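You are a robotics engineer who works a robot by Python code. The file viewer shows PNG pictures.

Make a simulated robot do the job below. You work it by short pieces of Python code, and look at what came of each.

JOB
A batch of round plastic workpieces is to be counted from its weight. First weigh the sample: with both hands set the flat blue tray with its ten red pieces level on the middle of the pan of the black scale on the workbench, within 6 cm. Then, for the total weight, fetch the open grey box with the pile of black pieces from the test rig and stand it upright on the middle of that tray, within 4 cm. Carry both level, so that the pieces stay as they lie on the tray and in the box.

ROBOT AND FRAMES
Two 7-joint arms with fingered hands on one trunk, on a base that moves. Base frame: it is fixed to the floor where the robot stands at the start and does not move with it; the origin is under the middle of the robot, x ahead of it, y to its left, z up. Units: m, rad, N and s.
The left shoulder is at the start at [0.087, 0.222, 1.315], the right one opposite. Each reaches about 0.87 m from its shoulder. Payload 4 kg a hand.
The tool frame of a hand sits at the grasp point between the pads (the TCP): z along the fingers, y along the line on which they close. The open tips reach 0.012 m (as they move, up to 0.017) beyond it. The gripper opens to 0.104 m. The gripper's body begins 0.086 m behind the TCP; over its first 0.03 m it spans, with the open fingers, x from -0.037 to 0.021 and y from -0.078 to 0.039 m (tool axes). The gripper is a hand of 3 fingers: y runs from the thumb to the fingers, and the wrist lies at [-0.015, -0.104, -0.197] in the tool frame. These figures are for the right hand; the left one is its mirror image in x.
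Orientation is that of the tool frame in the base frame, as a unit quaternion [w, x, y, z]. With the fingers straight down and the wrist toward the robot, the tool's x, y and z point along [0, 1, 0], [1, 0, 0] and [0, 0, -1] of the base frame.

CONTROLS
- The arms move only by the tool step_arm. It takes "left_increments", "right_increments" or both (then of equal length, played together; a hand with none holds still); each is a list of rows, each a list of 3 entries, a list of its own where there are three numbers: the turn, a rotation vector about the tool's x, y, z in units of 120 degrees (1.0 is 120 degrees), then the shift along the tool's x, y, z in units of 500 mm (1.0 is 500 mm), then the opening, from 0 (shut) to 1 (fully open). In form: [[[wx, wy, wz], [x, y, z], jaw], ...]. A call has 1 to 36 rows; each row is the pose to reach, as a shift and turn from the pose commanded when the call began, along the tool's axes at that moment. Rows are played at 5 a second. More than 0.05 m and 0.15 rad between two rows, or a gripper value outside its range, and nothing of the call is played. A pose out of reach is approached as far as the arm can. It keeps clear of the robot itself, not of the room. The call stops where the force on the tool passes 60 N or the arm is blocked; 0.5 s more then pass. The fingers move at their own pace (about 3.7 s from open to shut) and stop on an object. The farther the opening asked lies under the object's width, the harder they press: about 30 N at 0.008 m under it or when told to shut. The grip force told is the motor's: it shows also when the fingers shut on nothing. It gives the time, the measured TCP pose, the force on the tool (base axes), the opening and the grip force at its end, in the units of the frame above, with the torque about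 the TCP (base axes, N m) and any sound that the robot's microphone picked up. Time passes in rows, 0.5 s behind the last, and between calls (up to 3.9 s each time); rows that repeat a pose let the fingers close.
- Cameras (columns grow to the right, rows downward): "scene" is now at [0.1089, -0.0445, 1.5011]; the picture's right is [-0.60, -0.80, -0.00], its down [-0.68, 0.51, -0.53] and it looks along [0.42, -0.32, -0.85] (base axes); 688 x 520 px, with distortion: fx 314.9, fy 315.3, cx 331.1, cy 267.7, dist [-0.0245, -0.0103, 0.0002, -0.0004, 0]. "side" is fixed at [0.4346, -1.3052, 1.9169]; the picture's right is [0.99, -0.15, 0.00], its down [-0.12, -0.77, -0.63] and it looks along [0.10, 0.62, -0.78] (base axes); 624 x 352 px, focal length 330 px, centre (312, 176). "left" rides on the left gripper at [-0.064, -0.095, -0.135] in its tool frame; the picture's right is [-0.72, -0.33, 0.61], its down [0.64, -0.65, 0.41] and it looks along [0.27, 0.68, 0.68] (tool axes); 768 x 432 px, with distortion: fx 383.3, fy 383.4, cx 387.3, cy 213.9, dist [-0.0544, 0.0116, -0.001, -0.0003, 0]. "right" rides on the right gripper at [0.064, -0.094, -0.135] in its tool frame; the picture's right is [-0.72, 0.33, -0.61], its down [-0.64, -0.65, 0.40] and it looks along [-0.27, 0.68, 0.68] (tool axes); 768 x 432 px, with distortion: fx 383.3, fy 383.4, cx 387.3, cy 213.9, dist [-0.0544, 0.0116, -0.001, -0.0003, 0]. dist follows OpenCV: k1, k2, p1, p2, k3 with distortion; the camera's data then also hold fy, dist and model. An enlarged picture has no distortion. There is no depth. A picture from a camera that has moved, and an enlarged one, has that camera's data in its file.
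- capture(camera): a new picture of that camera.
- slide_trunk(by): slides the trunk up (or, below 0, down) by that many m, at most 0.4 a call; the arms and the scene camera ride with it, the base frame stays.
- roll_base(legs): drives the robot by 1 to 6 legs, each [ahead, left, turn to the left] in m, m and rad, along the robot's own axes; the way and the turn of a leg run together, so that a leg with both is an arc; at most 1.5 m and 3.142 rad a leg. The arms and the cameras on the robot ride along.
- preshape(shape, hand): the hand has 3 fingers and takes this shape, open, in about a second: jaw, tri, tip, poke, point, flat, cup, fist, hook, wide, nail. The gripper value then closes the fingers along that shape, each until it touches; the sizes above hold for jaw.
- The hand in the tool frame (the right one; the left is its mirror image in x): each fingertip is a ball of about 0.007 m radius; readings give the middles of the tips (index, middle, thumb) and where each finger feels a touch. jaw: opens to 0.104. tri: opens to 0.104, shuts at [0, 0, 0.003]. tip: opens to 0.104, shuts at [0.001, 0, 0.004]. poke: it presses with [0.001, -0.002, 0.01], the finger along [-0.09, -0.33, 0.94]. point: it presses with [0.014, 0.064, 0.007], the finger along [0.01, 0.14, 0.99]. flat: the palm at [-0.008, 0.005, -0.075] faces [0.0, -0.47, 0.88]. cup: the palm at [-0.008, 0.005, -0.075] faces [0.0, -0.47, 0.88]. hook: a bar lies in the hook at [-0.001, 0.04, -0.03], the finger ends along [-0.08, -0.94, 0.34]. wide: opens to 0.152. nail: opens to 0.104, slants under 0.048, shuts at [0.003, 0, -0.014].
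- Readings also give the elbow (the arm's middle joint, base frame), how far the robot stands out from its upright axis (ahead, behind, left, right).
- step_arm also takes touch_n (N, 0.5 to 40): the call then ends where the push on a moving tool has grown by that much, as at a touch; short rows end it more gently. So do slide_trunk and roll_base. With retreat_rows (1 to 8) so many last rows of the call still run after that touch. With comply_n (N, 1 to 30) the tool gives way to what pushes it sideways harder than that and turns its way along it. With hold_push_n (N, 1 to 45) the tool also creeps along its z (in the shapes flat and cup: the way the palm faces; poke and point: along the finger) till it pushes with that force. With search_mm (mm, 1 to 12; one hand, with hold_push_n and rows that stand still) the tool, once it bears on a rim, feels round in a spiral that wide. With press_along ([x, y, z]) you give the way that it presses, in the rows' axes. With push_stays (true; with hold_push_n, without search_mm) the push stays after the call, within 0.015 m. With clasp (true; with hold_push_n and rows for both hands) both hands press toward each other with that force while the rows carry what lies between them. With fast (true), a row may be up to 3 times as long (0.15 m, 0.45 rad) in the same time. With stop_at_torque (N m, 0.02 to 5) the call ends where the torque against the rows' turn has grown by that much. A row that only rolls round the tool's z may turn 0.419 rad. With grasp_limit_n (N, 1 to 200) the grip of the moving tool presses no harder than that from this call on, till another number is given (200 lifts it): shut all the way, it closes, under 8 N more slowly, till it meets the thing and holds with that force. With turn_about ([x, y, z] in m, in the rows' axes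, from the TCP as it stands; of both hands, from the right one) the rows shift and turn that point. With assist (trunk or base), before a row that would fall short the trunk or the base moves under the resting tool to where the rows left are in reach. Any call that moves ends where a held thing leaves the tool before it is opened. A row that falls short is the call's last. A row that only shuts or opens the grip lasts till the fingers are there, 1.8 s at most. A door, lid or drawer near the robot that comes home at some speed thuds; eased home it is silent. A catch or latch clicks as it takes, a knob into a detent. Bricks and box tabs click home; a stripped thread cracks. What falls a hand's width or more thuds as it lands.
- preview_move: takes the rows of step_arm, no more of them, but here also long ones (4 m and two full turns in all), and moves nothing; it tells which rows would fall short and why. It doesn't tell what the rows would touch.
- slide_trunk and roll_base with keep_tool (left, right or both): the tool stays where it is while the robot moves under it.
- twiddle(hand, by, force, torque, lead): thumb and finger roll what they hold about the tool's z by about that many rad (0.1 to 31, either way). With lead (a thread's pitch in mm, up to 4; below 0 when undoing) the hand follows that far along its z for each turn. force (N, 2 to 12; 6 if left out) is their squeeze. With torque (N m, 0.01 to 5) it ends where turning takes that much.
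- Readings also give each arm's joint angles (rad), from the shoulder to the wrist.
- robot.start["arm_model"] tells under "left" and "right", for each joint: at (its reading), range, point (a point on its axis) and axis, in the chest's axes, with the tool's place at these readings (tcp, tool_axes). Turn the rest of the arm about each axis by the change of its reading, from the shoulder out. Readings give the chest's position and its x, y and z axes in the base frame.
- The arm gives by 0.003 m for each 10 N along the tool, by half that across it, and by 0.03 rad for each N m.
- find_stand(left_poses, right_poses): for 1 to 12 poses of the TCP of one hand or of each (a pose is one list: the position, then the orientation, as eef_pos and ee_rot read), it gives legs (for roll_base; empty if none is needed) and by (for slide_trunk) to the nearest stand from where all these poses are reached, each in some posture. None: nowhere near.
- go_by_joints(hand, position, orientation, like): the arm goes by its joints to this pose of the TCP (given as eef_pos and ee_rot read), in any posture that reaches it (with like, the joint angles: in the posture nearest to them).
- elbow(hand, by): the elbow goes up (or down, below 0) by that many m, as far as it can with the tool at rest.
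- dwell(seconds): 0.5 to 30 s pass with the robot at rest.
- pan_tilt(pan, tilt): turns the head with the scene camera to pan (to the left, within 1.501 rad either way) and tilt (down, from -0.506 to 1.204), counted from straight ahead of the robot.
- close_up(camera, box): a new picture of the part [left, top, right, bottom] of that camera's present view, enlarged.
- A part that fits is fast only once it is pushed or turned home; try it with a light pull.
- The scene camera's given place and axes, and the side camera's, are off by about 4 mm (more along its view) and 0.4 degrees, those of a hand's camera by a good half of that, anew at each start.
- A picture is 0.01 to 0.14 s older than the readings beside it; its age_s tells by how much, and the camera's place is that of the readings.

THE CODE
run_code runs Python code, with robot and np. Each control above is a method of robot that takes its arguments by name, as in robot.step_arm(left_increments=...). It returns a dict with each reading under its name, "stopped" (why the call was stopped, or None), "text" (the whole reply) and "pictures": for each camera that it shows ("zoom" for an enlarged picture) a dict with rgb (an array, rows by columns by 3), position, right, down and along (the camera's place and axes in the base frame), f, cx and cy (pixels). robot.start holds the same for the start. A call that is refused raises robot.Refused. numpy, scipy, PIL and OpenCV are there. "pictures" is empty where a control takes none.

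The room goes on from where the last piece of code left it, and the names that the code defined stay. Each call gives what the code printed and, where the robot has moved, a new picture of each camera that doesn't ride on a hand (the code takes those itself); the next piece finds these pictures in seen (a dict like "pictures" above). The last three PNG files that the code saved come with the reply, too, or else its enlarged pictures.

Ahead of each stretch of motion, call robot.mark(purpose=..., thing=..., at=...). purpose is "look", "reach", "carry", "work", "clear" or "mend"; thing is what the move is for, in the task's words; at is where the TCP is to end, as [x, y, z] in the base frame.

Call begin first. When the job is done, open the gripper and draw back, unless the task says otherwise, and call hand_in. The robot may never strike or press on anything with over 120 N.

Request:
begin()

```text
The code runs in /workdir/runs/start0.
time: 0.0
left_eef_pos: [0.6074, -0.0625, 1.1342]
left_ee_rot: [-0.001, 0.707, 0.707, 0.0]
left_ft_force: [-0.6, 0.5, 0.5]
left_torque: [0.0, -0.02, -0.04]
left_finger_gap: 0.1033
left_gripper_force: 0.0
left_shape: jaw
left_fingertips: [[-0.0053, 0.0585, 0.0027], [0.0113, 0.0585, 0.0039], [0.0006, -0.0592, 0.0025]]
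left_joint angles: [0.979, 0.016, -0.471, 1.576, 0.11, -1.859, 0.754]
left_elbow: [0.3521, 0.1685, 1.1443]
right_eef_pos: [0.4021, -0.4462, 1.1273]
right_ee_rot: [0.0, 0.707, 0.708, 0.001]
right_ft_force: [-0.9, -0.3, 1.2]
right_torque: [-0.01, 0.0, 0.01]
right_finger_gap: 0.1037
right_gripper_force: 0.1
right_shape: jaw
right_fingertips: [[0.0059, 0.058, 0.0028], [-0.0114, 0.0583, 0.0037], [0.0, -0.0587, 0.002]]
right_joint angles: [0.065, 2.564, -0.728, 2.276, 0.328, 0.063, 1.934]
right_elbow: [0.0838, -0.4163, 1.5625]
trunk travel left (down, up): [-0.721, 0.219]
robot x, y, heading: [0.0051, -0.0001, 0.002]
stands out: [0.685, 0.305, 0.296, 0.513]
chest position: [0.0031, -0.0022, 1.306]
chest axes: [[1.0, 0.0, -0.0021], [0.0, 1.0, 0.0019], [0.0021, -0.0019, 1.0]]
head pan, tilt: [-0.642, 1.012]
at 0 s; pictures: scene, side
```

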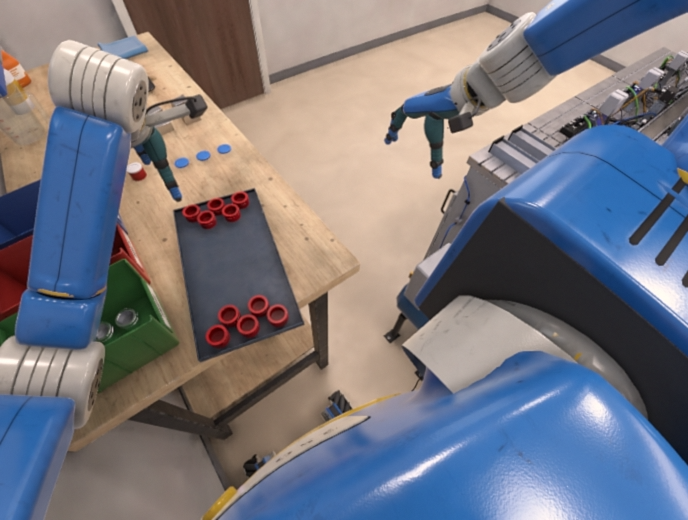

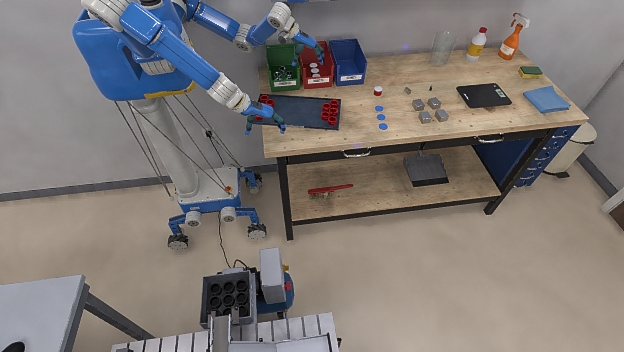

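```python
from PIL import Image
import cv2, json
s=robot.start
print(s.keys())
for k,p in s['pictures'].items():
    print(k,{a:(b if a!='rgb' else b.shape) for a,b in p.items()})
print(s['arm_model'])
def save(p,name,scale=1):
    im=Image.fromarray(np.asarray(p['rgb']).astype(np.uint8))
    if scale!=1: im=im.resize((int(im.width*scale),int(im.height*scale)),Image.LANCZOS)
    im.save(name)
Z={}
for n,b in dict(tray=[240,75,360,145],scale=[430,60,550,130],box=[170,240,320,352]).items():
    r=robot.close_up(camera='side',box=b)
    Z[n]=r['pictures']['zoom']
    print({a:(b if a!='rgb' else b.shape) for a,b in Z[n].items()})
    save(Z[n],n+'.png')
```

```text
dict_keys(['stopped', 'text', 'time', 'left_eef_pos', 'left_ee_rot', 'left_ft_force', 'left_torque', 'left_finger_gap', 'left_gripper_force', 'left_shape', 'left_fingertips', 'left_joint angles', 'left_elbow', 'right_eef_pos', 'right_ee_rot', 'right_ft_force', 'right_torque', 'right_finger_gap', 'right_gripper_force', 'right_shape', 'right_fingertips', 'right_joint angles', 'right_elbow', 'trunk travel left (down, up)', 'robot x, y, heading', 'stands out', 'chest position', 'chest axes', 'head pan, tilt', 'pictures', 'arm_model'])
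scene {'position': array([ 0.1089, -0.0445,  1.5011]), 'right': array([-5.990e-01, -8.008e-01, -3.000e-04]), 'down': array([-0.6803,  0.5091, -0.5273]), 'along': array([ 0.4223, -0.3156, -0.8497]), 'f': 314.9, 'cx': 331.1, 'cy': 267.7, 'fy': 315.3, 'dist': array([-0.0245, -0.0103,  0.0002, -0.0004,  0.    ]), 'model': 'radial', 'age_s': 0.044, 'rgb': (520, 688, 3)}
right {'position': array([ 0.306 , -0.3819,  1.2629]), 'right': array([ 0.3265, -0.7207,  0.6116]), 'down': array([-0.653 , -0.6397, -0.4053]), 'along': array([ 0.6833, -0.267 , -0.6795]), 'f': 383.3, 'cx': 387.3, 'cy': 213.9, 'fy': 383.4, 'dist': array([-0.0544,  0.0116, -0.001 , -0.0003,  0.    ]), 'model': 'radial', 'age_s': 0.034, 'rgb': (432, 768, 3)}
left {'position': array([ 0.5141, -0.1275,  1.2708]), 'right': array([-0.3285, -0.7181, -0.6135]), 'down': array([-0.653 ,  0.642 , -0.4018]), 'along': array([ 0.6824,  0.2686, -0.6798]), 'f': 383.3, 'cx': 387.3, 'cy': 213.9, 'fy': 383.4, 'dist': array([-0.0544,  0.0116, -0.001 , -0.0003,  0.    ]), 'model': 'radial', 'age_s': 0.038, 'rgb': (432, 768, 3)}
side {'position': array([ 0.4346, -1.3052,  1.9169]), 'right': array([ 0.9886, -0.1505,  0.    ]), 'down': array([-0.1167, -0.7667, -0.6313]), 'along': array([ 0.095 ,  0.6242, -0.7755]), 'f': 329.8, 'cx': 312.0, 'cy': 176.0, 'age_s': 0.029, 'rgb': (352, 624, 3)}
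{'left': {'at': [0.97878, 0.01571, -0.47141, 1.5769, 0.1103, -1.85912, 0.75328], 'range': [[-1.15192, 2.96706], [-0.40143, 2.56563], [-2.56563, 2.56563], [0.03491, 2.51327], [-2.86234, 2.86234], [-2.00713, 2.00713], [-3.00197, 3.00197]], 'point': [[0.0672, 0.1575, 0.0007], [0.0844, 0.2248, 0.0094], [0.1609, 0.2142, -0.0475], [0.3513, 0.1697, -0.1609], [0.4148, 0.0993, -0.1119], [0.4986, -0.043, 0.0298], [0.5318, -0.0432, -0.014]], 'axis': [[0.0006, -0.9559, -0.2937], [0.5563, -0.2437, 0.7944], [-0.7978, 0.1109, 0.5927], [-0.4598, -0.7477, -0.4791], [-0.3851, 0.6541, -0.651], [-0.5452, -0.7305, -0.4113], [-0.6043, 0.0024, 0.7968]], 'slides': [False, False, False, False, False, False, False], 'tcp': [0.6036, -0.0587, -0.1671], 'tool_axes': [[0.0002, 1.0, -0.0028], [1.0, -0.0002, 0.0031], [0.0031, -0.0028, -1.0]]}, 'right': {'at': [0.06493, 2.56337, -0.72833, 2.27539, 0.3283, 0.06318, 1.934], 'range': [[-1.15192, 2.96706], [-0.40143, 2.56563], [-2.56563, 2.56563], [0.03491, 2.51327], [-2.86234, 2.86234], [-2.00713, 2.00713], [-3.00197, 3.00197]], 'point': [[0.0672, -0.1525, 0.0013], [0.0685, -0.2225, 0.0015], [0.0644, -0.2748, 0.0818], [0.0781, -0.4133, 0.26], [0.1558, -0.4425, 0.193], [0.291, -0.4557, 0.023], [0.3243, -0.4558, -0.0208]], 'axis': [[-0.0006, -0.9548, 0.2974], [-0.9978, -0.0193, -0.0641], [-0.0432, -0.5453, 0.8371], [0.6259, 0.6383, 0.4481], [0.6213, -0.0608, -0.7812], [0.7445, 0.3568, 0.5643], [0.6046, -0.0018, -0.7965]], 'slides': [False, False, False, False, False, False, False], 'tcp': [0.3962, -0.4411, -0.1739], 'tool_axes': [[-0.0002, 1.0, -0.0025], [1.0, 0.0002, 0.0035], [0.0035, -0.0025, -1.0]]}}
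{'position': array([ 0.4346, -1.3052,  1.9169]), 'right': array([ 0.9886, -0.1505,  0.    ]), 'down': array([-0.1167, -0.7667, -0.6313]), 'along': array([ 0.095 ,  0.6242, -0.7755]), 'f': 1658.6, 'cx': 372.3, 'cy': 507.9, 'age_s': 0.029, 'rgb': (352, 624, 3)}
{'position': array([ 0.4346, -1.3052,  1.9169]), 'right': array([ 0.9886, -0.1505,  0.    ]), 'down': array([-0.1167, -0.7667, -0.6313]), 'along': array([ 0.095 ,  0.6242, -0.7755]), 'f': 1658.6, 'cx': -583.1, 'cy': 583.3, 'age_s': 0.029, 'rgb': (352, 624, 3)}
{'position': array([ 0.4346, -1.3052,  1.9169]), 'right': array([ 0.9886, -0.1505,  0.    ]), 'down': array([-0.1167, -0.7667, -0.6313]), 'along': array([ 0.095 ,  0.6242, -0.7755]), 'f': 1036.6, 'cx': 522.6, 'cy': -201.1, 'age_s': 0.029, 'rgb': (352, 624, 3)}
at 0 s; pictures: tray.png, scale.png, box.png
```

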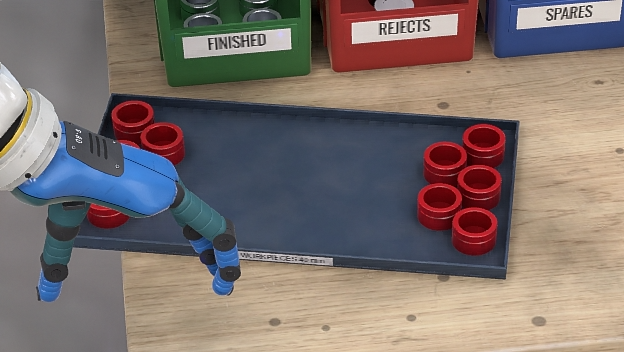

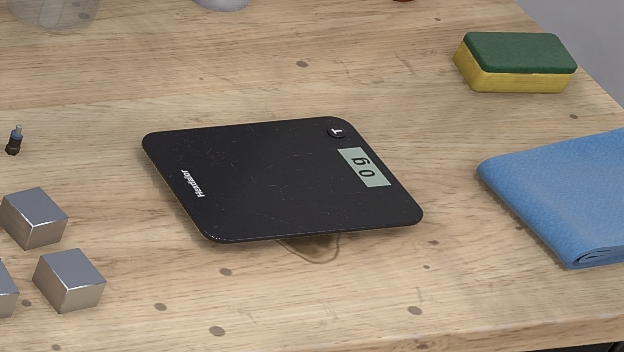

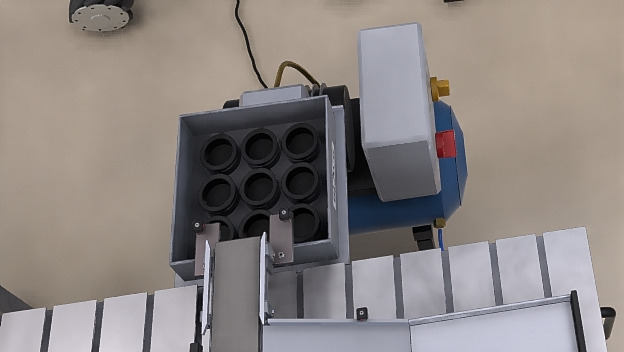

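```python
save(s['pictures']['left'],'l.png',1.5);save(s['pictures']['right'],'r.png',1.5);save(s['pictures']['side'],'side.png',2.5)
```

```text
at 0 s; pictures: l.png, r.png, side.png
```

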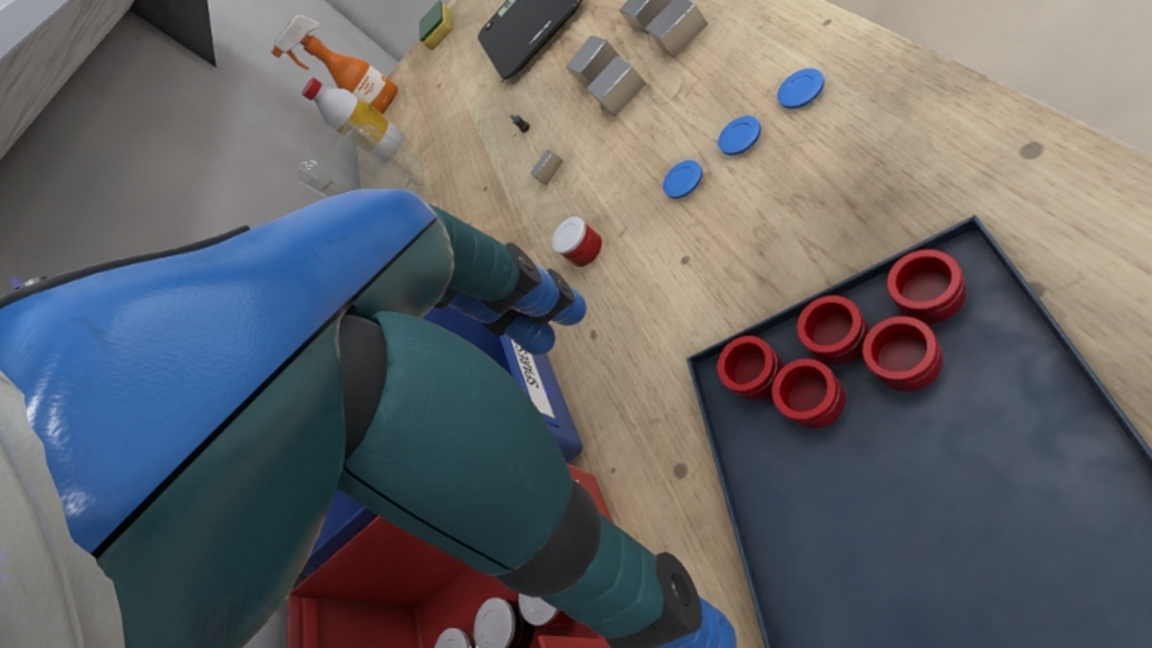

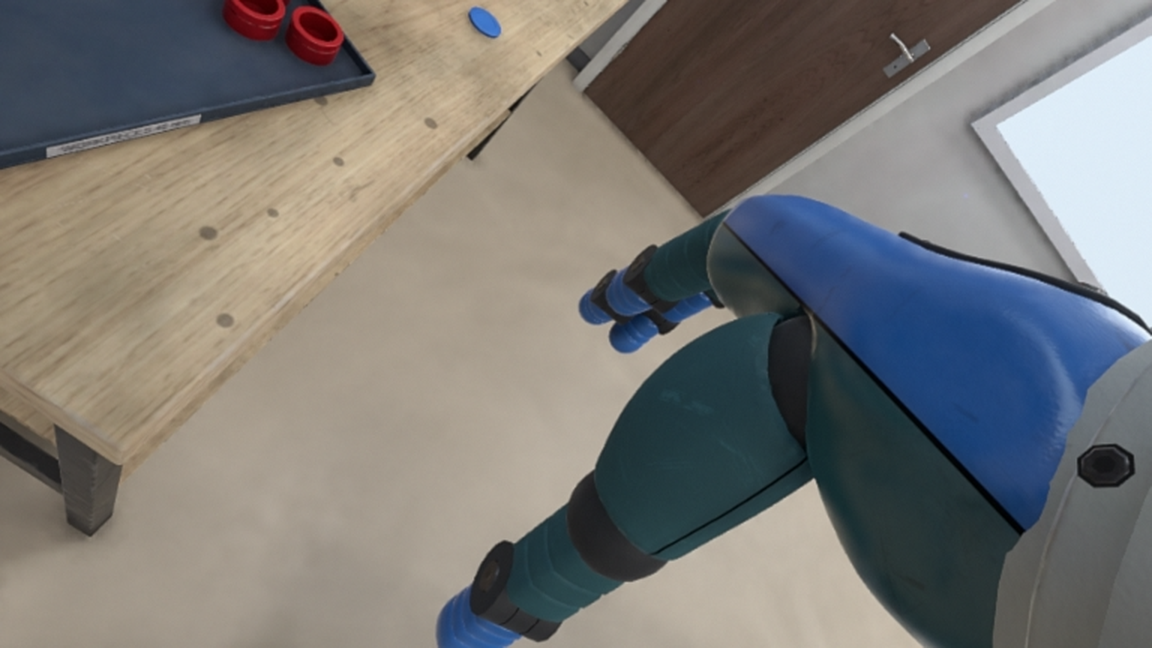

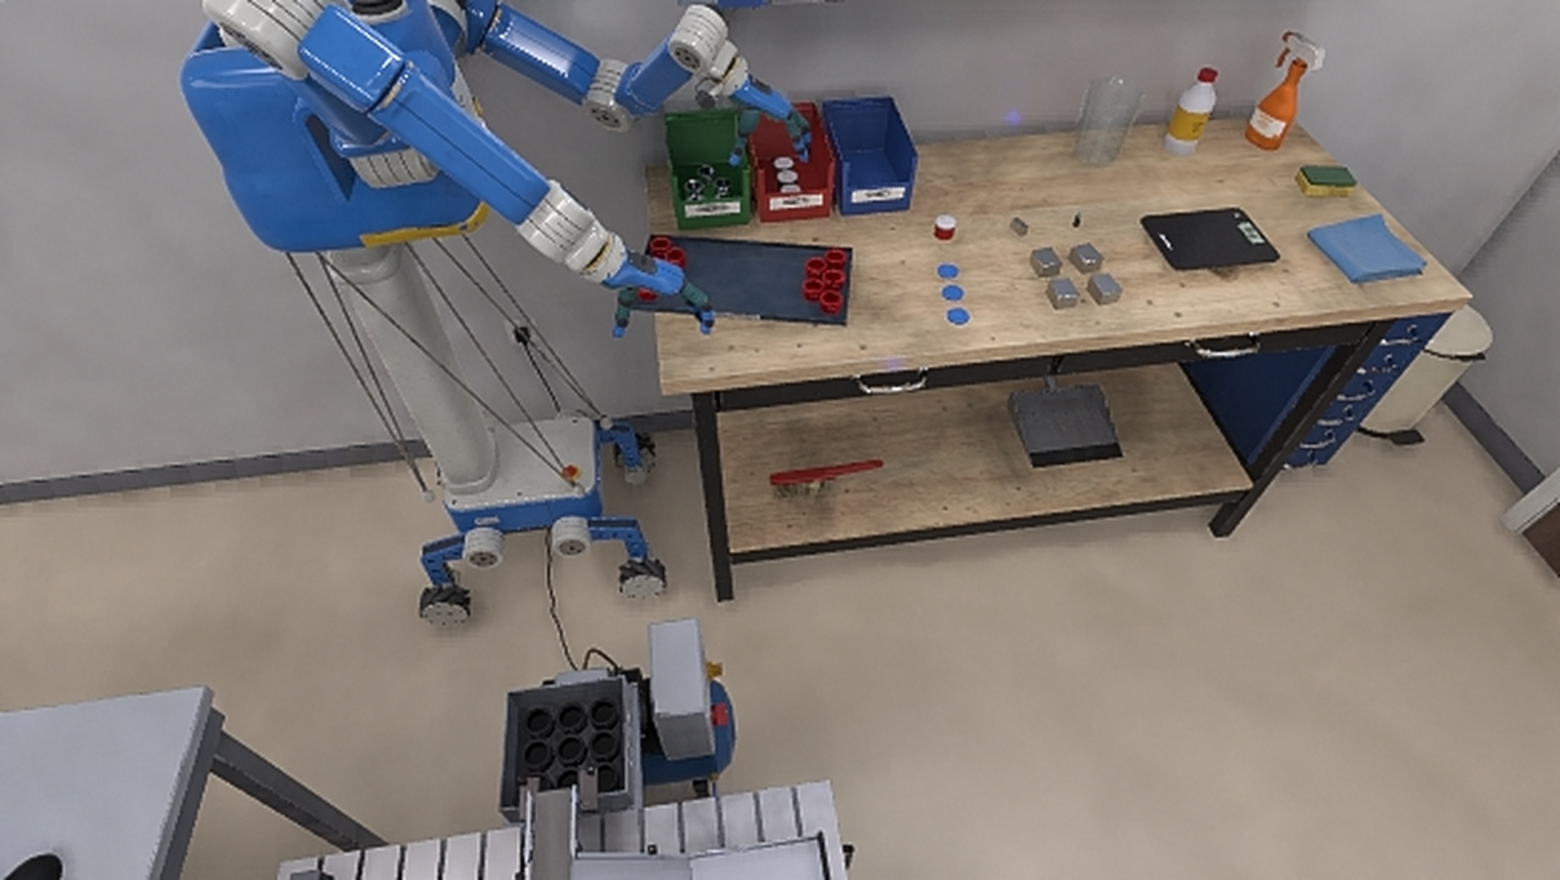

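```python
from scipy.spatial.transform import Rotation as Rot
def ray(p,u,v):
    fy=p.get('fy',p['f'])
    if p.get('dist') is not None:
        K=np.array([[p['f'],0,p['cx']],[0,fy,p['cy']],[0,0,1]])
        x,y=cv2.undistortPoints(np.array([[[u,v]]],float),K,np.array(p['dist'],float))[0,0]
    else: x,y=(u-p['cx'])/p['f'],(v-p['cy'])/fy
    d=np.array(p['along'])+x*np.array(p['right'])+y*np.array(p['down'])
    return np.array(p['position'],float),d/np.linalg.norm(d)
def onz(p,u,v,z):
    o,d=ray(p,u,v); return o+d*(z-o[2])/d[2]
def tri(*obs):
    A=np.zeros((3,3));b=np.zeros(3);R=[]
    for p,u,v in obs:
        o,d=ray(p,u,v);M=np.eye(3)-np.outer(d,d);A+=M;b+=M@o;R.append((o,M))
    X=np.linalg.solve(A,b)
    return X.round(4),[round(float(np.linalg.norm(M@(X-o))),4) for o,M in R]
def proj(p,X):
    X=np.atleast_2d(np.array(X,float))-p['position']
    c=np.stack([X@p['right'],X@p['down'],X@p['along']],1)
    K=np.array([[p['f'],0,p['cx']],[0,p.get('fy',p['f']),p['cy']],[0,0,1]])
    d=np.array(p['dist'],float) if p.get('dist') is not None else np.zeros(5)
    return cv2.projectPoints(c,np.zeros(3),np.zeros(3),K,d)[0][:,0]
def zoom(cam,b,name,scale=1):
    z=robot.close_up(camera=cam,box=b)['pictures']['zoom'];Z[name]=z;save(z,name+'.png',scale);return z
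P0=s['pictures']
zoom('scene',[160,175,280,265],'s_far',1.5);zoom('scene',[180,275,320,381],'s_near',1.5);zoom('scene',[380,40,688,340],'s_rig',1.5)
print(Z['s_far']['rgb'].shape)
```

```text
(516, 688, 3)
at 0 s; pictures: s_far.png, s_near.png, s_rig.png
```

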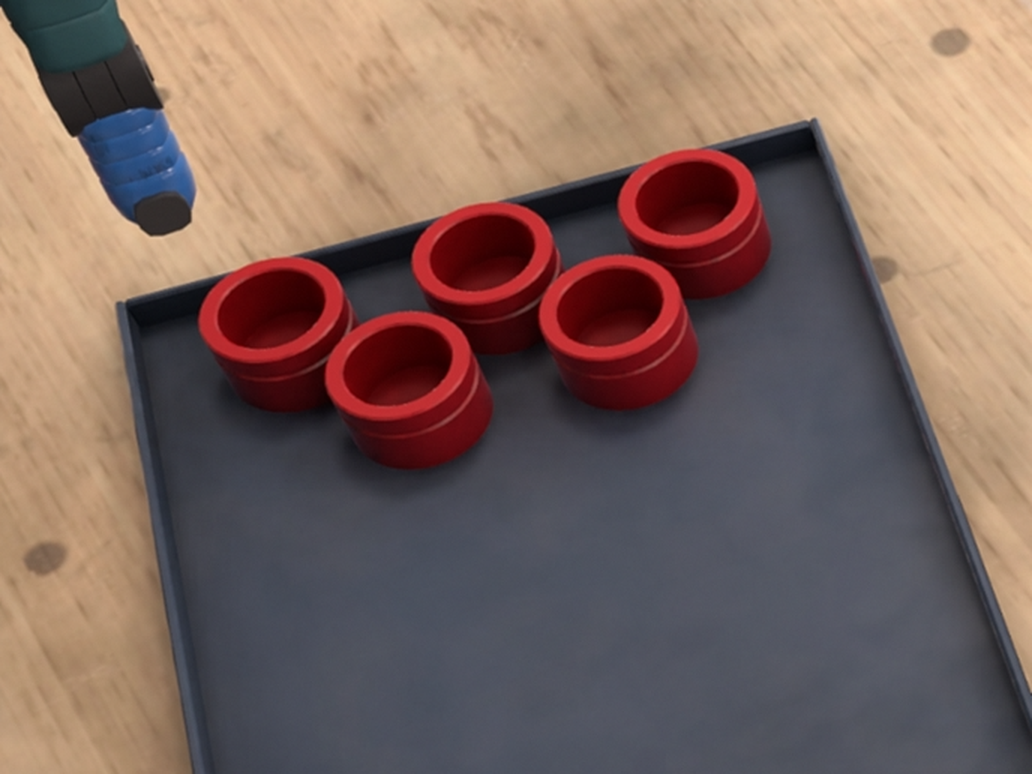

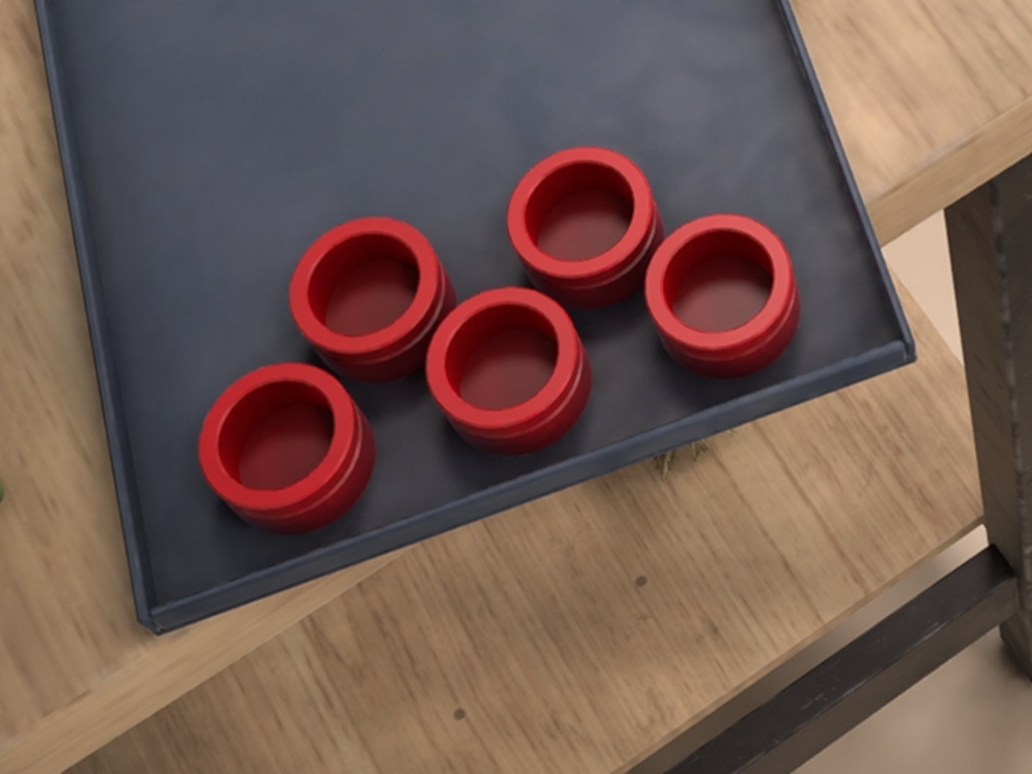

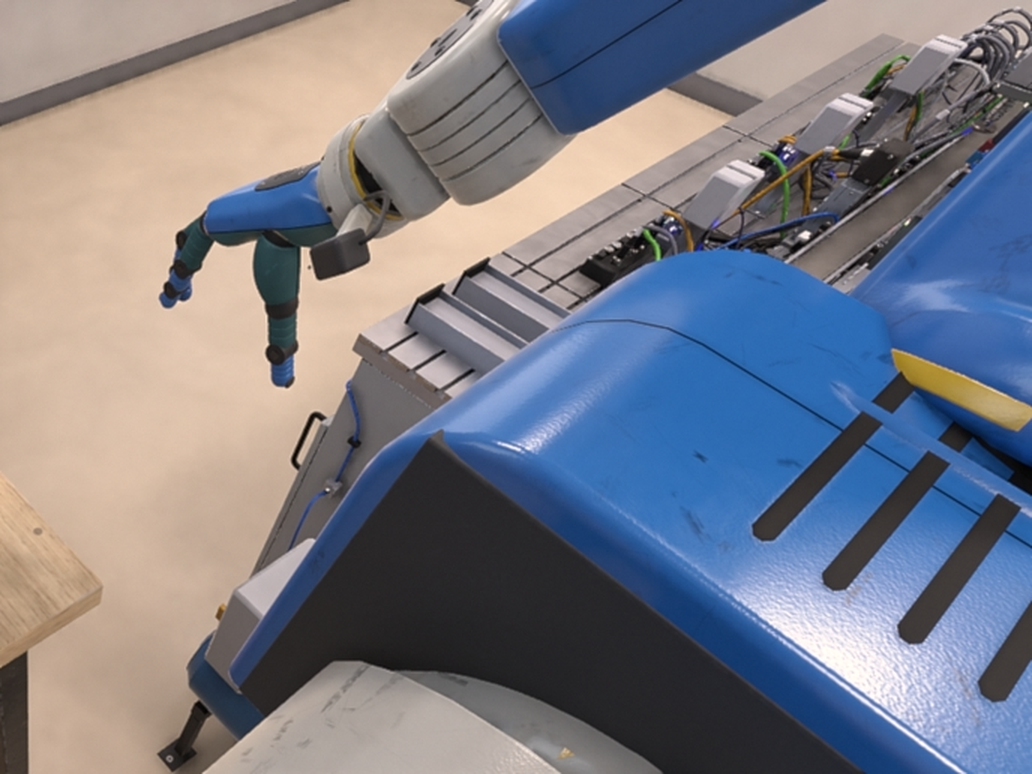

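```python
k=1/1.5
FR=tri((Z['s_far'],815*k,120*k),(Z['tray'],507,267),(P0['left'],975*k,215*k),(P0['right'],375*k,73*k));print('far right top',FR)
FL=tri((Z['s_far'],118*k,303*k),(Z['tray'],519,121),(P0['left'],688*k,358*k));print('far left top',FL)
NL=tri((Z['s_near'],140*k,619*k),(Z['tray'],111,94));print('near left top',NL)
zt=FR[0][2]
print('NR',onz(Z['s_near'],913*k,346*k,zt),'NL',onz(Z['s_near'],140*k,619*k,zt))
# knots on the bench
print('knot',tri((Z['s_far'],950*k,42*k),(Z['tray'],539,321),(P0['left'],1031*k,150*k),(P0['right'],431*k,123*k)))
print('knot2',tri((Z['s_far'],45*k,558*k),(Z['tray'],443,105),(P0['left'],680*k,471*k)))
print('bench corner',tri((P0['scene'],359,265),(P0['side'],662/2.5,385/2.5),(P0['right'],124*k,452*k)))
```

```text
far right top (array([ 0.7134, -0.2492,  0.9162]), [0.0011, 0.0028, 0.0026, 0.0011])
far left top (array([ 0.7669, -0.0497,  0.9171]), [0.0018, 0.0014, 0.003])
near left top (array([0.3847, 0.0567, 0.9153]), [0.0017, 0.0017])
NR [ 0.32897442 -0.14259758  0.9162    ] NL [0.3860211  0.05727197 0.9162    ]
knot (array([ 0.7316, -0.3058,  0.9024]), [0.0012, 0.0022, 0.0019, 0.0017])
knot2 (array([0.703 , 0.0029, 0.9042]), [0.0018, 0.0009, 0.0025])
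bench corner (array([ 0.3812, -0.3292,  0.8885]), [0.0013, 0.0012, 0.002])
at 0 s; pictures: none, as the robot has not moved
```

```python
zoom('side',[450,72,520,115],'scale2',2);zoom('left',[300,0,480,100],'lscale',1.5);zoom('right',[100,10,280,110],'rtray',1.5)
sd=P0['side']
for n,(u,v,z) in dict(bench_fl=(662,385,.903),bench_fr=(1472,294,.903),bench_br=(1292,122,.903),bench_bl=(646,168,.903),leg1=(726,600,0),leg2=(1218,536,0),wheelFR=(643,590,0),wheelBR=(445,620,0),wall1=(0,503,0),wall2=(690,430,0),rwall=(1450,400,0),rwall2=(1535,480,0),door=(1505,525,0),table=(208,687,.8),rigc=(830,781,.78),rigc2=(280,862,.78),comp=(735,720,.2),comp2=(650,622,.5),comp3=(560,672,.3),cube1=(1105,285,.94),cube2=(1087,252,.94),cloth=(1308,232,.91),cloth2=(1352,280,.91),glass=(1097,155,.903),bottle=(1180,148,.903)).items():
    print(n,onz(sd,u/2.5,v/2.5,z).round(3))
```

```text
bench_fl [ 0.381 -0.342  0.903]
bench_fr [ 1.879 -0.337  0.903]
bench_br [1.871 0.27  0.903]
bench_bl [0.386 0.306 0.903]
leg1 [ 0.451 -0.269  0.   ]
leg2 [ 1.804 -0.278  0.   ]
wheelFR [ 0.24  -0.208  0.   ]
wheelBR [-0.263 -0.218  0.   ]
wall1 [-1.541  0.342  0.   ]
wall2 [0.406 0.317 0.   ]
rwall [2.761 0.082 0.   ]
rwall2 [ 2.8   -0.237 -0.   ]
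door [ 2.606 -0.364  0.   ]
table [-0.29  -0.728  0.8  ]
rigc [ 0.552 -0.978  0.78 ]
rigc2 [-0.149 -0.971  0.78 ]
comp [ 0.437 -0.66   0.2  ]
comp2 [ 0.3   -0.564  0.5  ]
comp3 [ 0.093 -0.544  0.3  ]
cube1 [ 1.188 -0.251  0.94 ]
cube2 [ 1.192 -0.156  0.94 ]
cloth [ 1.672 -0.127  0.91 ]
cloth2 [ 1.674 -0.274  0.91 ]
glass [1.372 0.207 0.903]
bottle [1.566 0.206 0.903]
at 0 s; pictures: scale2.png, lscale.png, rtray.png
```

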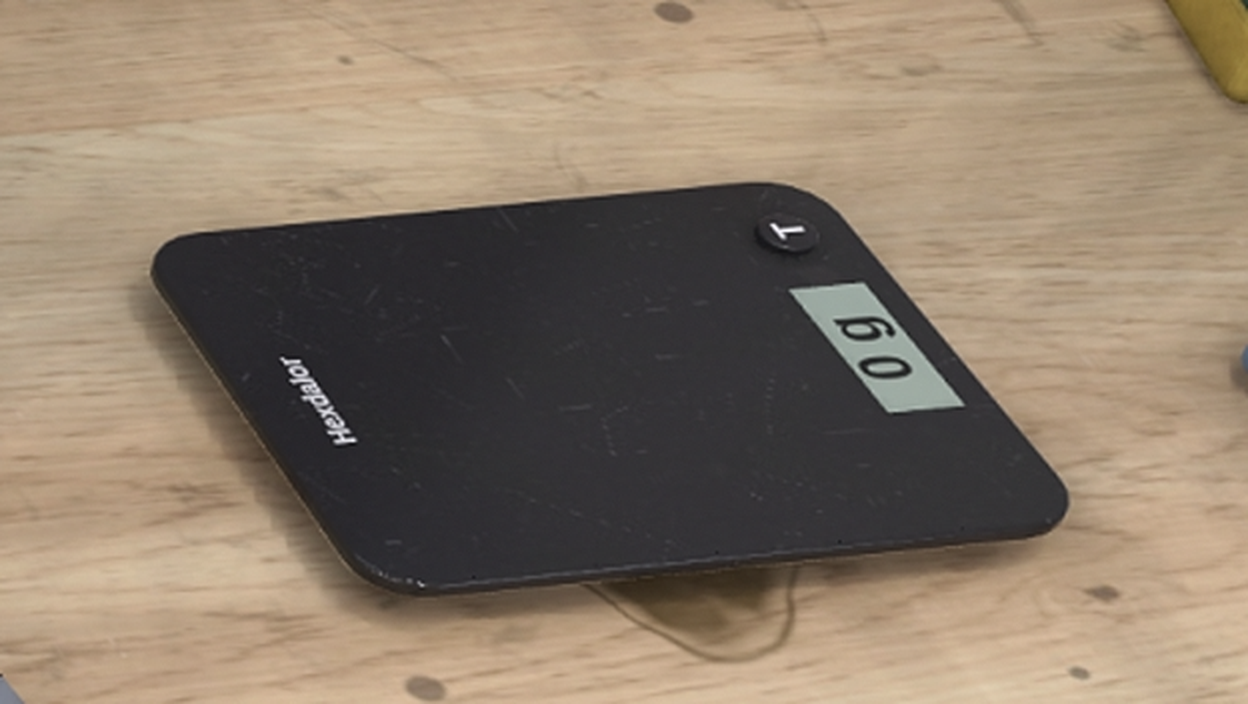

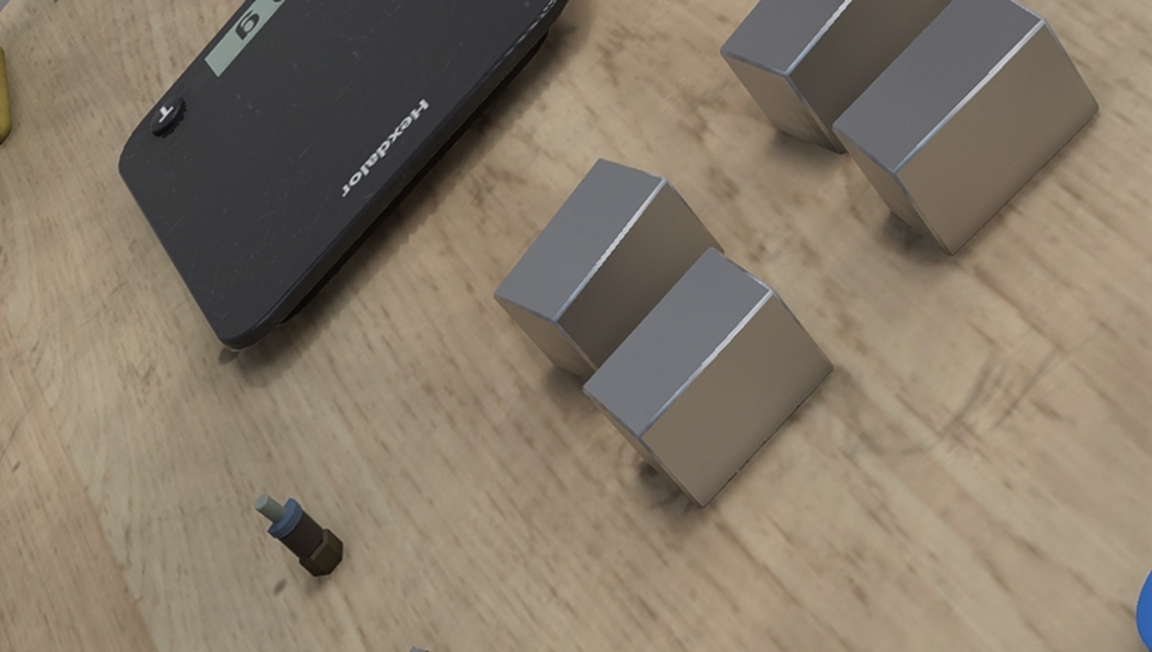

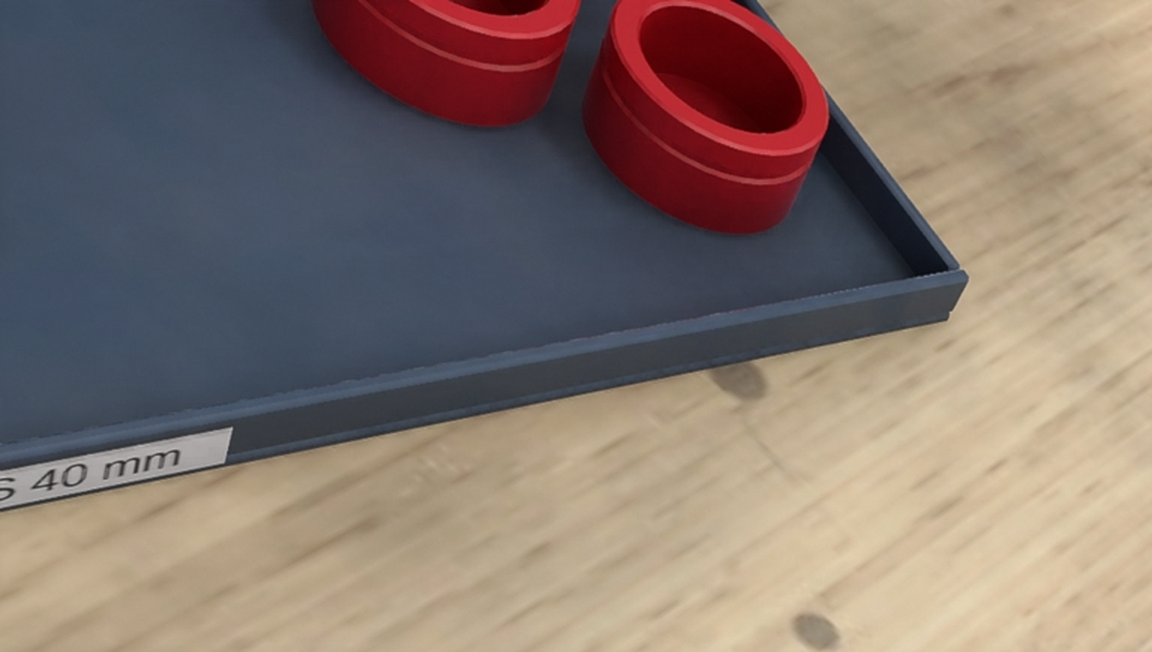

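```python
S2=Z['scale2'];LS=Z['lscale']
print('T',tri((S2,788/2,231/2),(LS,166*k,114*k)))
print('disp corner',tri((S2,790/2,290/2),(LS,217*k,76*k)),tri((S2,864/2,283/2),(LS,205*k,58*k)))
print('H',tri((S2,352/2,443/2),(LS,418*k,99*k)))
zs=0.925
for n,(u,v) in dict(bl=(133,237),br=(805,178),fr=(1092,530),fl=(378,590),T=(788,231),d1=(790,290),d2=(889,413),d3=(964,406)).items(): print(n,onz(S2,u/2,v/2,zs).round(3))
RT=Z['rtray']
top=onz(RT,968*k,275*k,0.916);print(top)
o,d=ray(RT,948*k,319*k); 
for z in (.9,.902,.903,.904,.905,.906): print(z,onz(RT,948*k,319*k,z).round(4))
print('wall',onz(RT,600*k,336*k,.916),onz(RT,600*k,346*k,.916))
print('cube', tri((Z['scale'],37,187),(LS,497*k,294*k)), tri((Z['scale'],68,219),(LS,600*k,159*k)),tri((Z['scale'],78,248),(LS,722*k,50*k)))
zoom('side',[190,255,290,335],'box2',2)
```

```text
T (array([ 1.542 , -0.0767,  0.9218]), [0.0051, 0.0051])
disp corner (array([ 1.5305, -0.1015,  0.9201]), [0.0046, 0.0046]) (array([ 1.5538, -0.1021,  0.9202]), [0.0049, 0.0049])
H (array([ 1.3682, -0.1493,  0.9208]), [0.003, 0.003])
bl [ 1.346 -0.046  0.925]
br [ 1.563 -0.049  0.925]
fr [ 1.56  -0.22   0.925]
fl [ 1.345 -0.214  0.925]
T [ 1.545 -0.073  0.925]
d1 [ 1.531 -0.101  0.925]
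d2 [ 1.53  -0.161  0.925]
d3 [ 1.554 -0.161  0.925]
[ 0.71260217 -0.25196203  0.916     ]
0.9 [ 0.7164 -0.2513  0.9   ]
0.902 [ 0.7141 -0.252   0.902 ]
0.903 [ 0.713  -0.2524  0.903 ]
0.904 [ 0.7119 -0.2527  0.904 ]
0.905 [ 0.7107 -0.2531  0.905 ]
0.906 [ 0.7096 -0.2534  0.906 ]
wall [ 0.63112791 -0.22809532  0.916     ] [ 0.6292732  -0.22956671  0.916     ]
cube (array([ 1.2074, -0.1259,  0.9322]), [0.0035, 0.0035]) (array([ 1.2195, -0.173 ,  0.9307]), [0.0028, 0.0028]) (array([ 1.2103, -0.2161,  0.9315]), [0.0037, 0.0037])
at 0 s; pictures: box2.png
```

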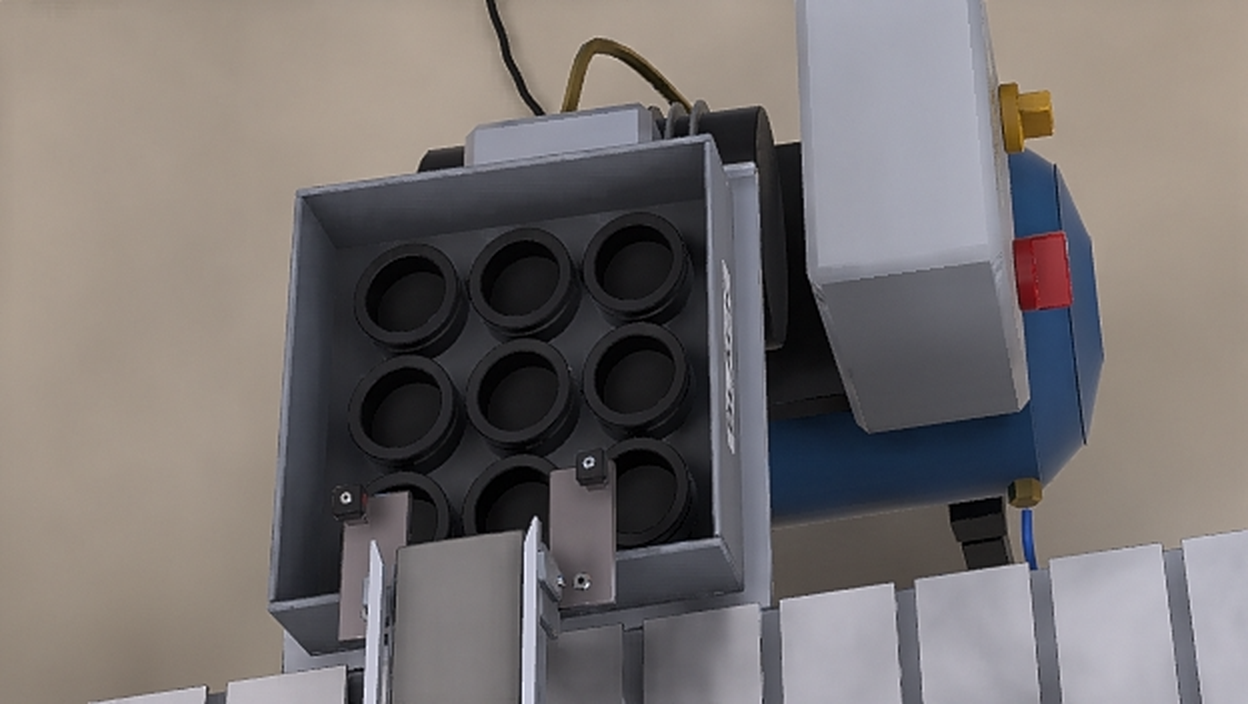

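```python
zoom('scene',[290,230,470,400],'s_comp',1.5);zoom('side',[150,160,340,330],'gap',2);zoom('side',[0,150,312,352],'leftside',2)
```

```text
at 0 s; pictures: s_comp.png, gap.png, leftside.png
```

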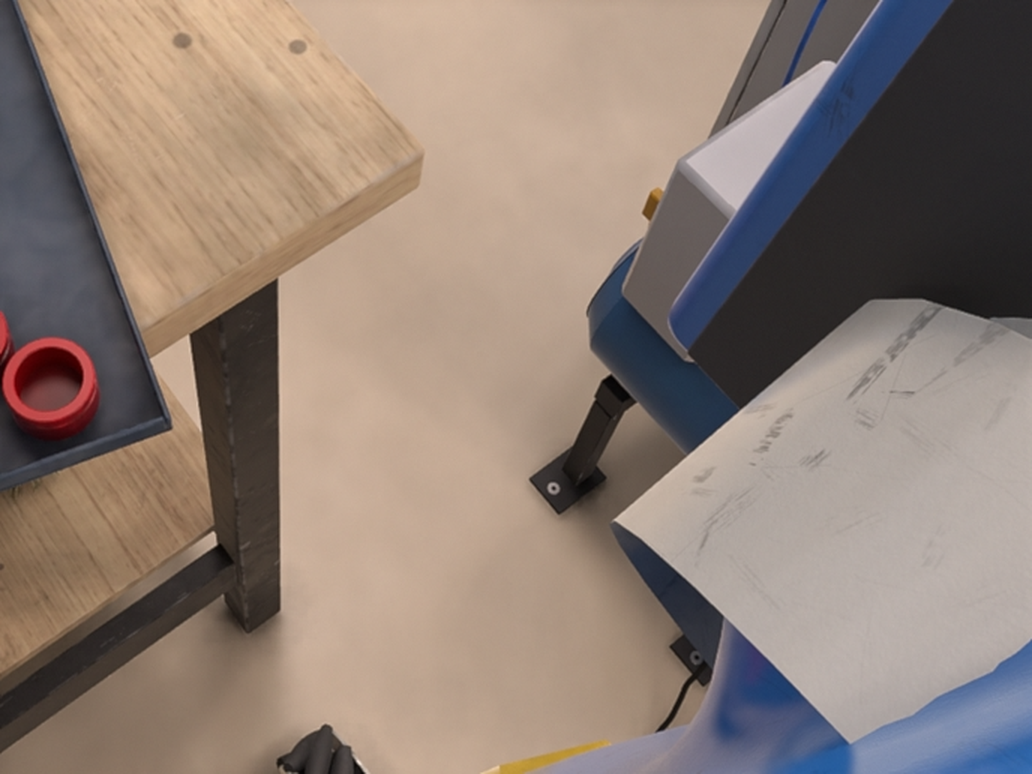

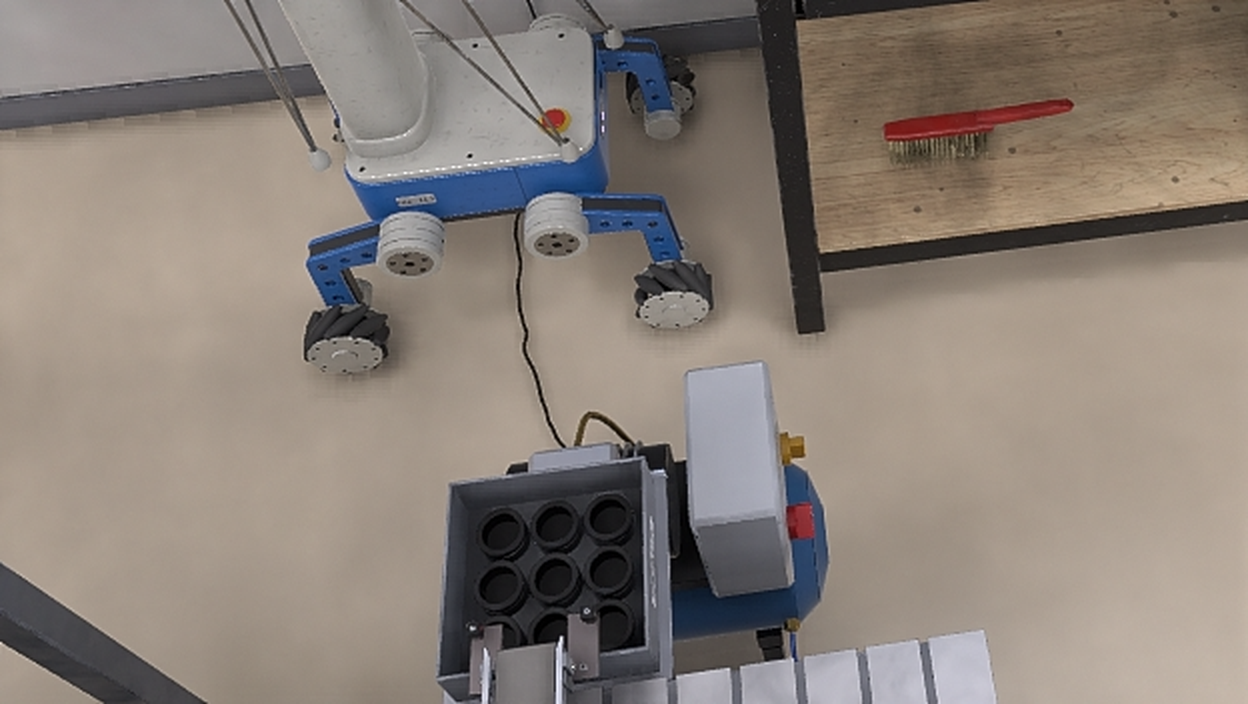

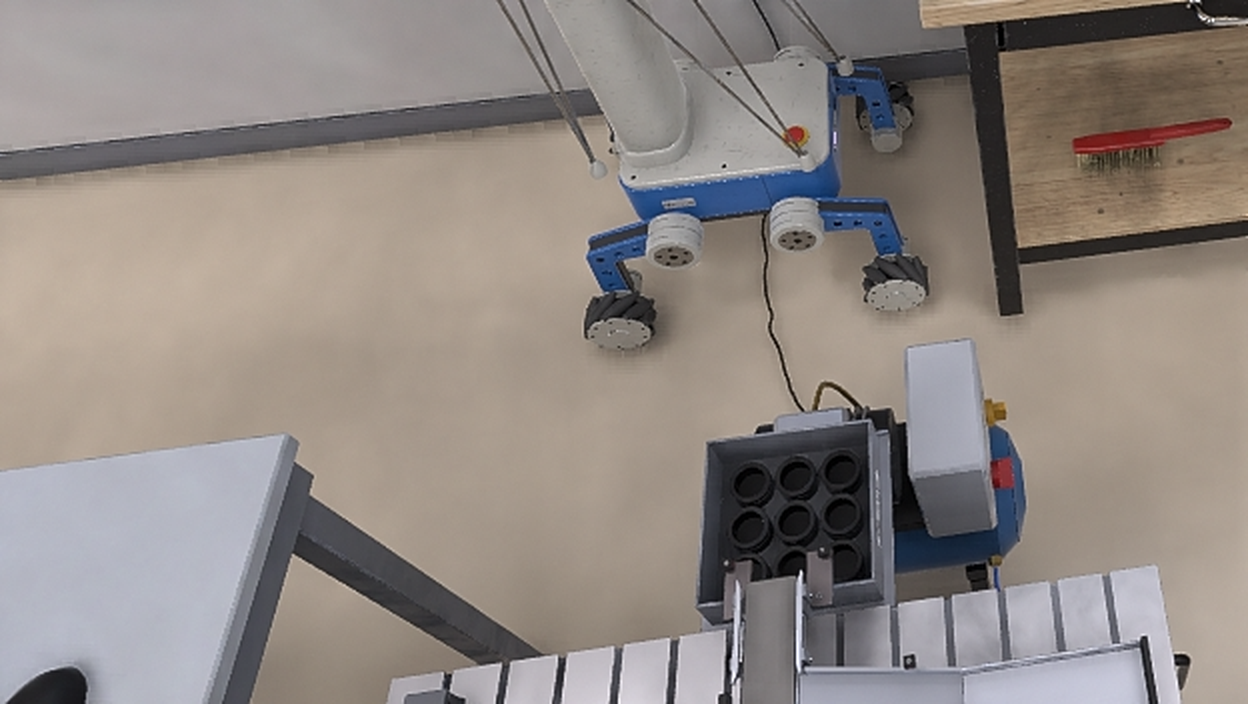

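```python
SC=Z['s_comp'];G=Z['gap']
print('foot',onz(SC,530*k,478*k,0),onz(SC,559*k,514*k,0),'foot2',onz(SC,670*k,648*k,0),'leg',onz(SC,280*k,610*k,0),onz(SC,248*k,632*k,0))
print('grey top',tri((SC,680*k,160*k),(G,765/2,362/2)))
print('rig corner',tri((Z['s_rig'],359*k,333*k),(G,985/2,631/2)))
sc=P0['scene']
print('room',onz(sc,488,12,0),onz(sc,272,84,0),onz(sc,600,66,0))
print('rig far',onz(Z['s_rig'],885*k,35*k,0.78))
```

```text
foot [ 0.38168915 -0.57366843  0.        ] [ 0.33271327 -0.5717237   0.        ] foot2 [ 0.15973326 -0.56744601  0.        ] leg [ 0.43103351 -0.26923827  0.        ] [ 0.43280673 -0.22934467  0.        ]
grey top (array([ 0.3921, -0.6202,  0.596 ]), [0.0006, 0.0006])
rig corner (array([ 0.5504, -0.9784,  0.7771]), [0.0022, 0.0022])
room [ 2.63368612 -4.31147182  0.        ] [ 2.71765556 -1.33596755  0.        ] [ 1.14504539 -4.21525876  0.        ]
rig far [ 0.50866112 -2.6860682   0.78      ]
at 0 s; pictures: none, as the robot has not moved
```

```python
zoom('side',[250,0,380,100],'bins',2);zoom('scene',[0,170,220,400],'s_bins',1.5);zoom('scene',[370,40,500,190],'s_hand',1.5)
```

```text
at 0 s; pictures: bins.png, s_bins.png, s_hand.png
```

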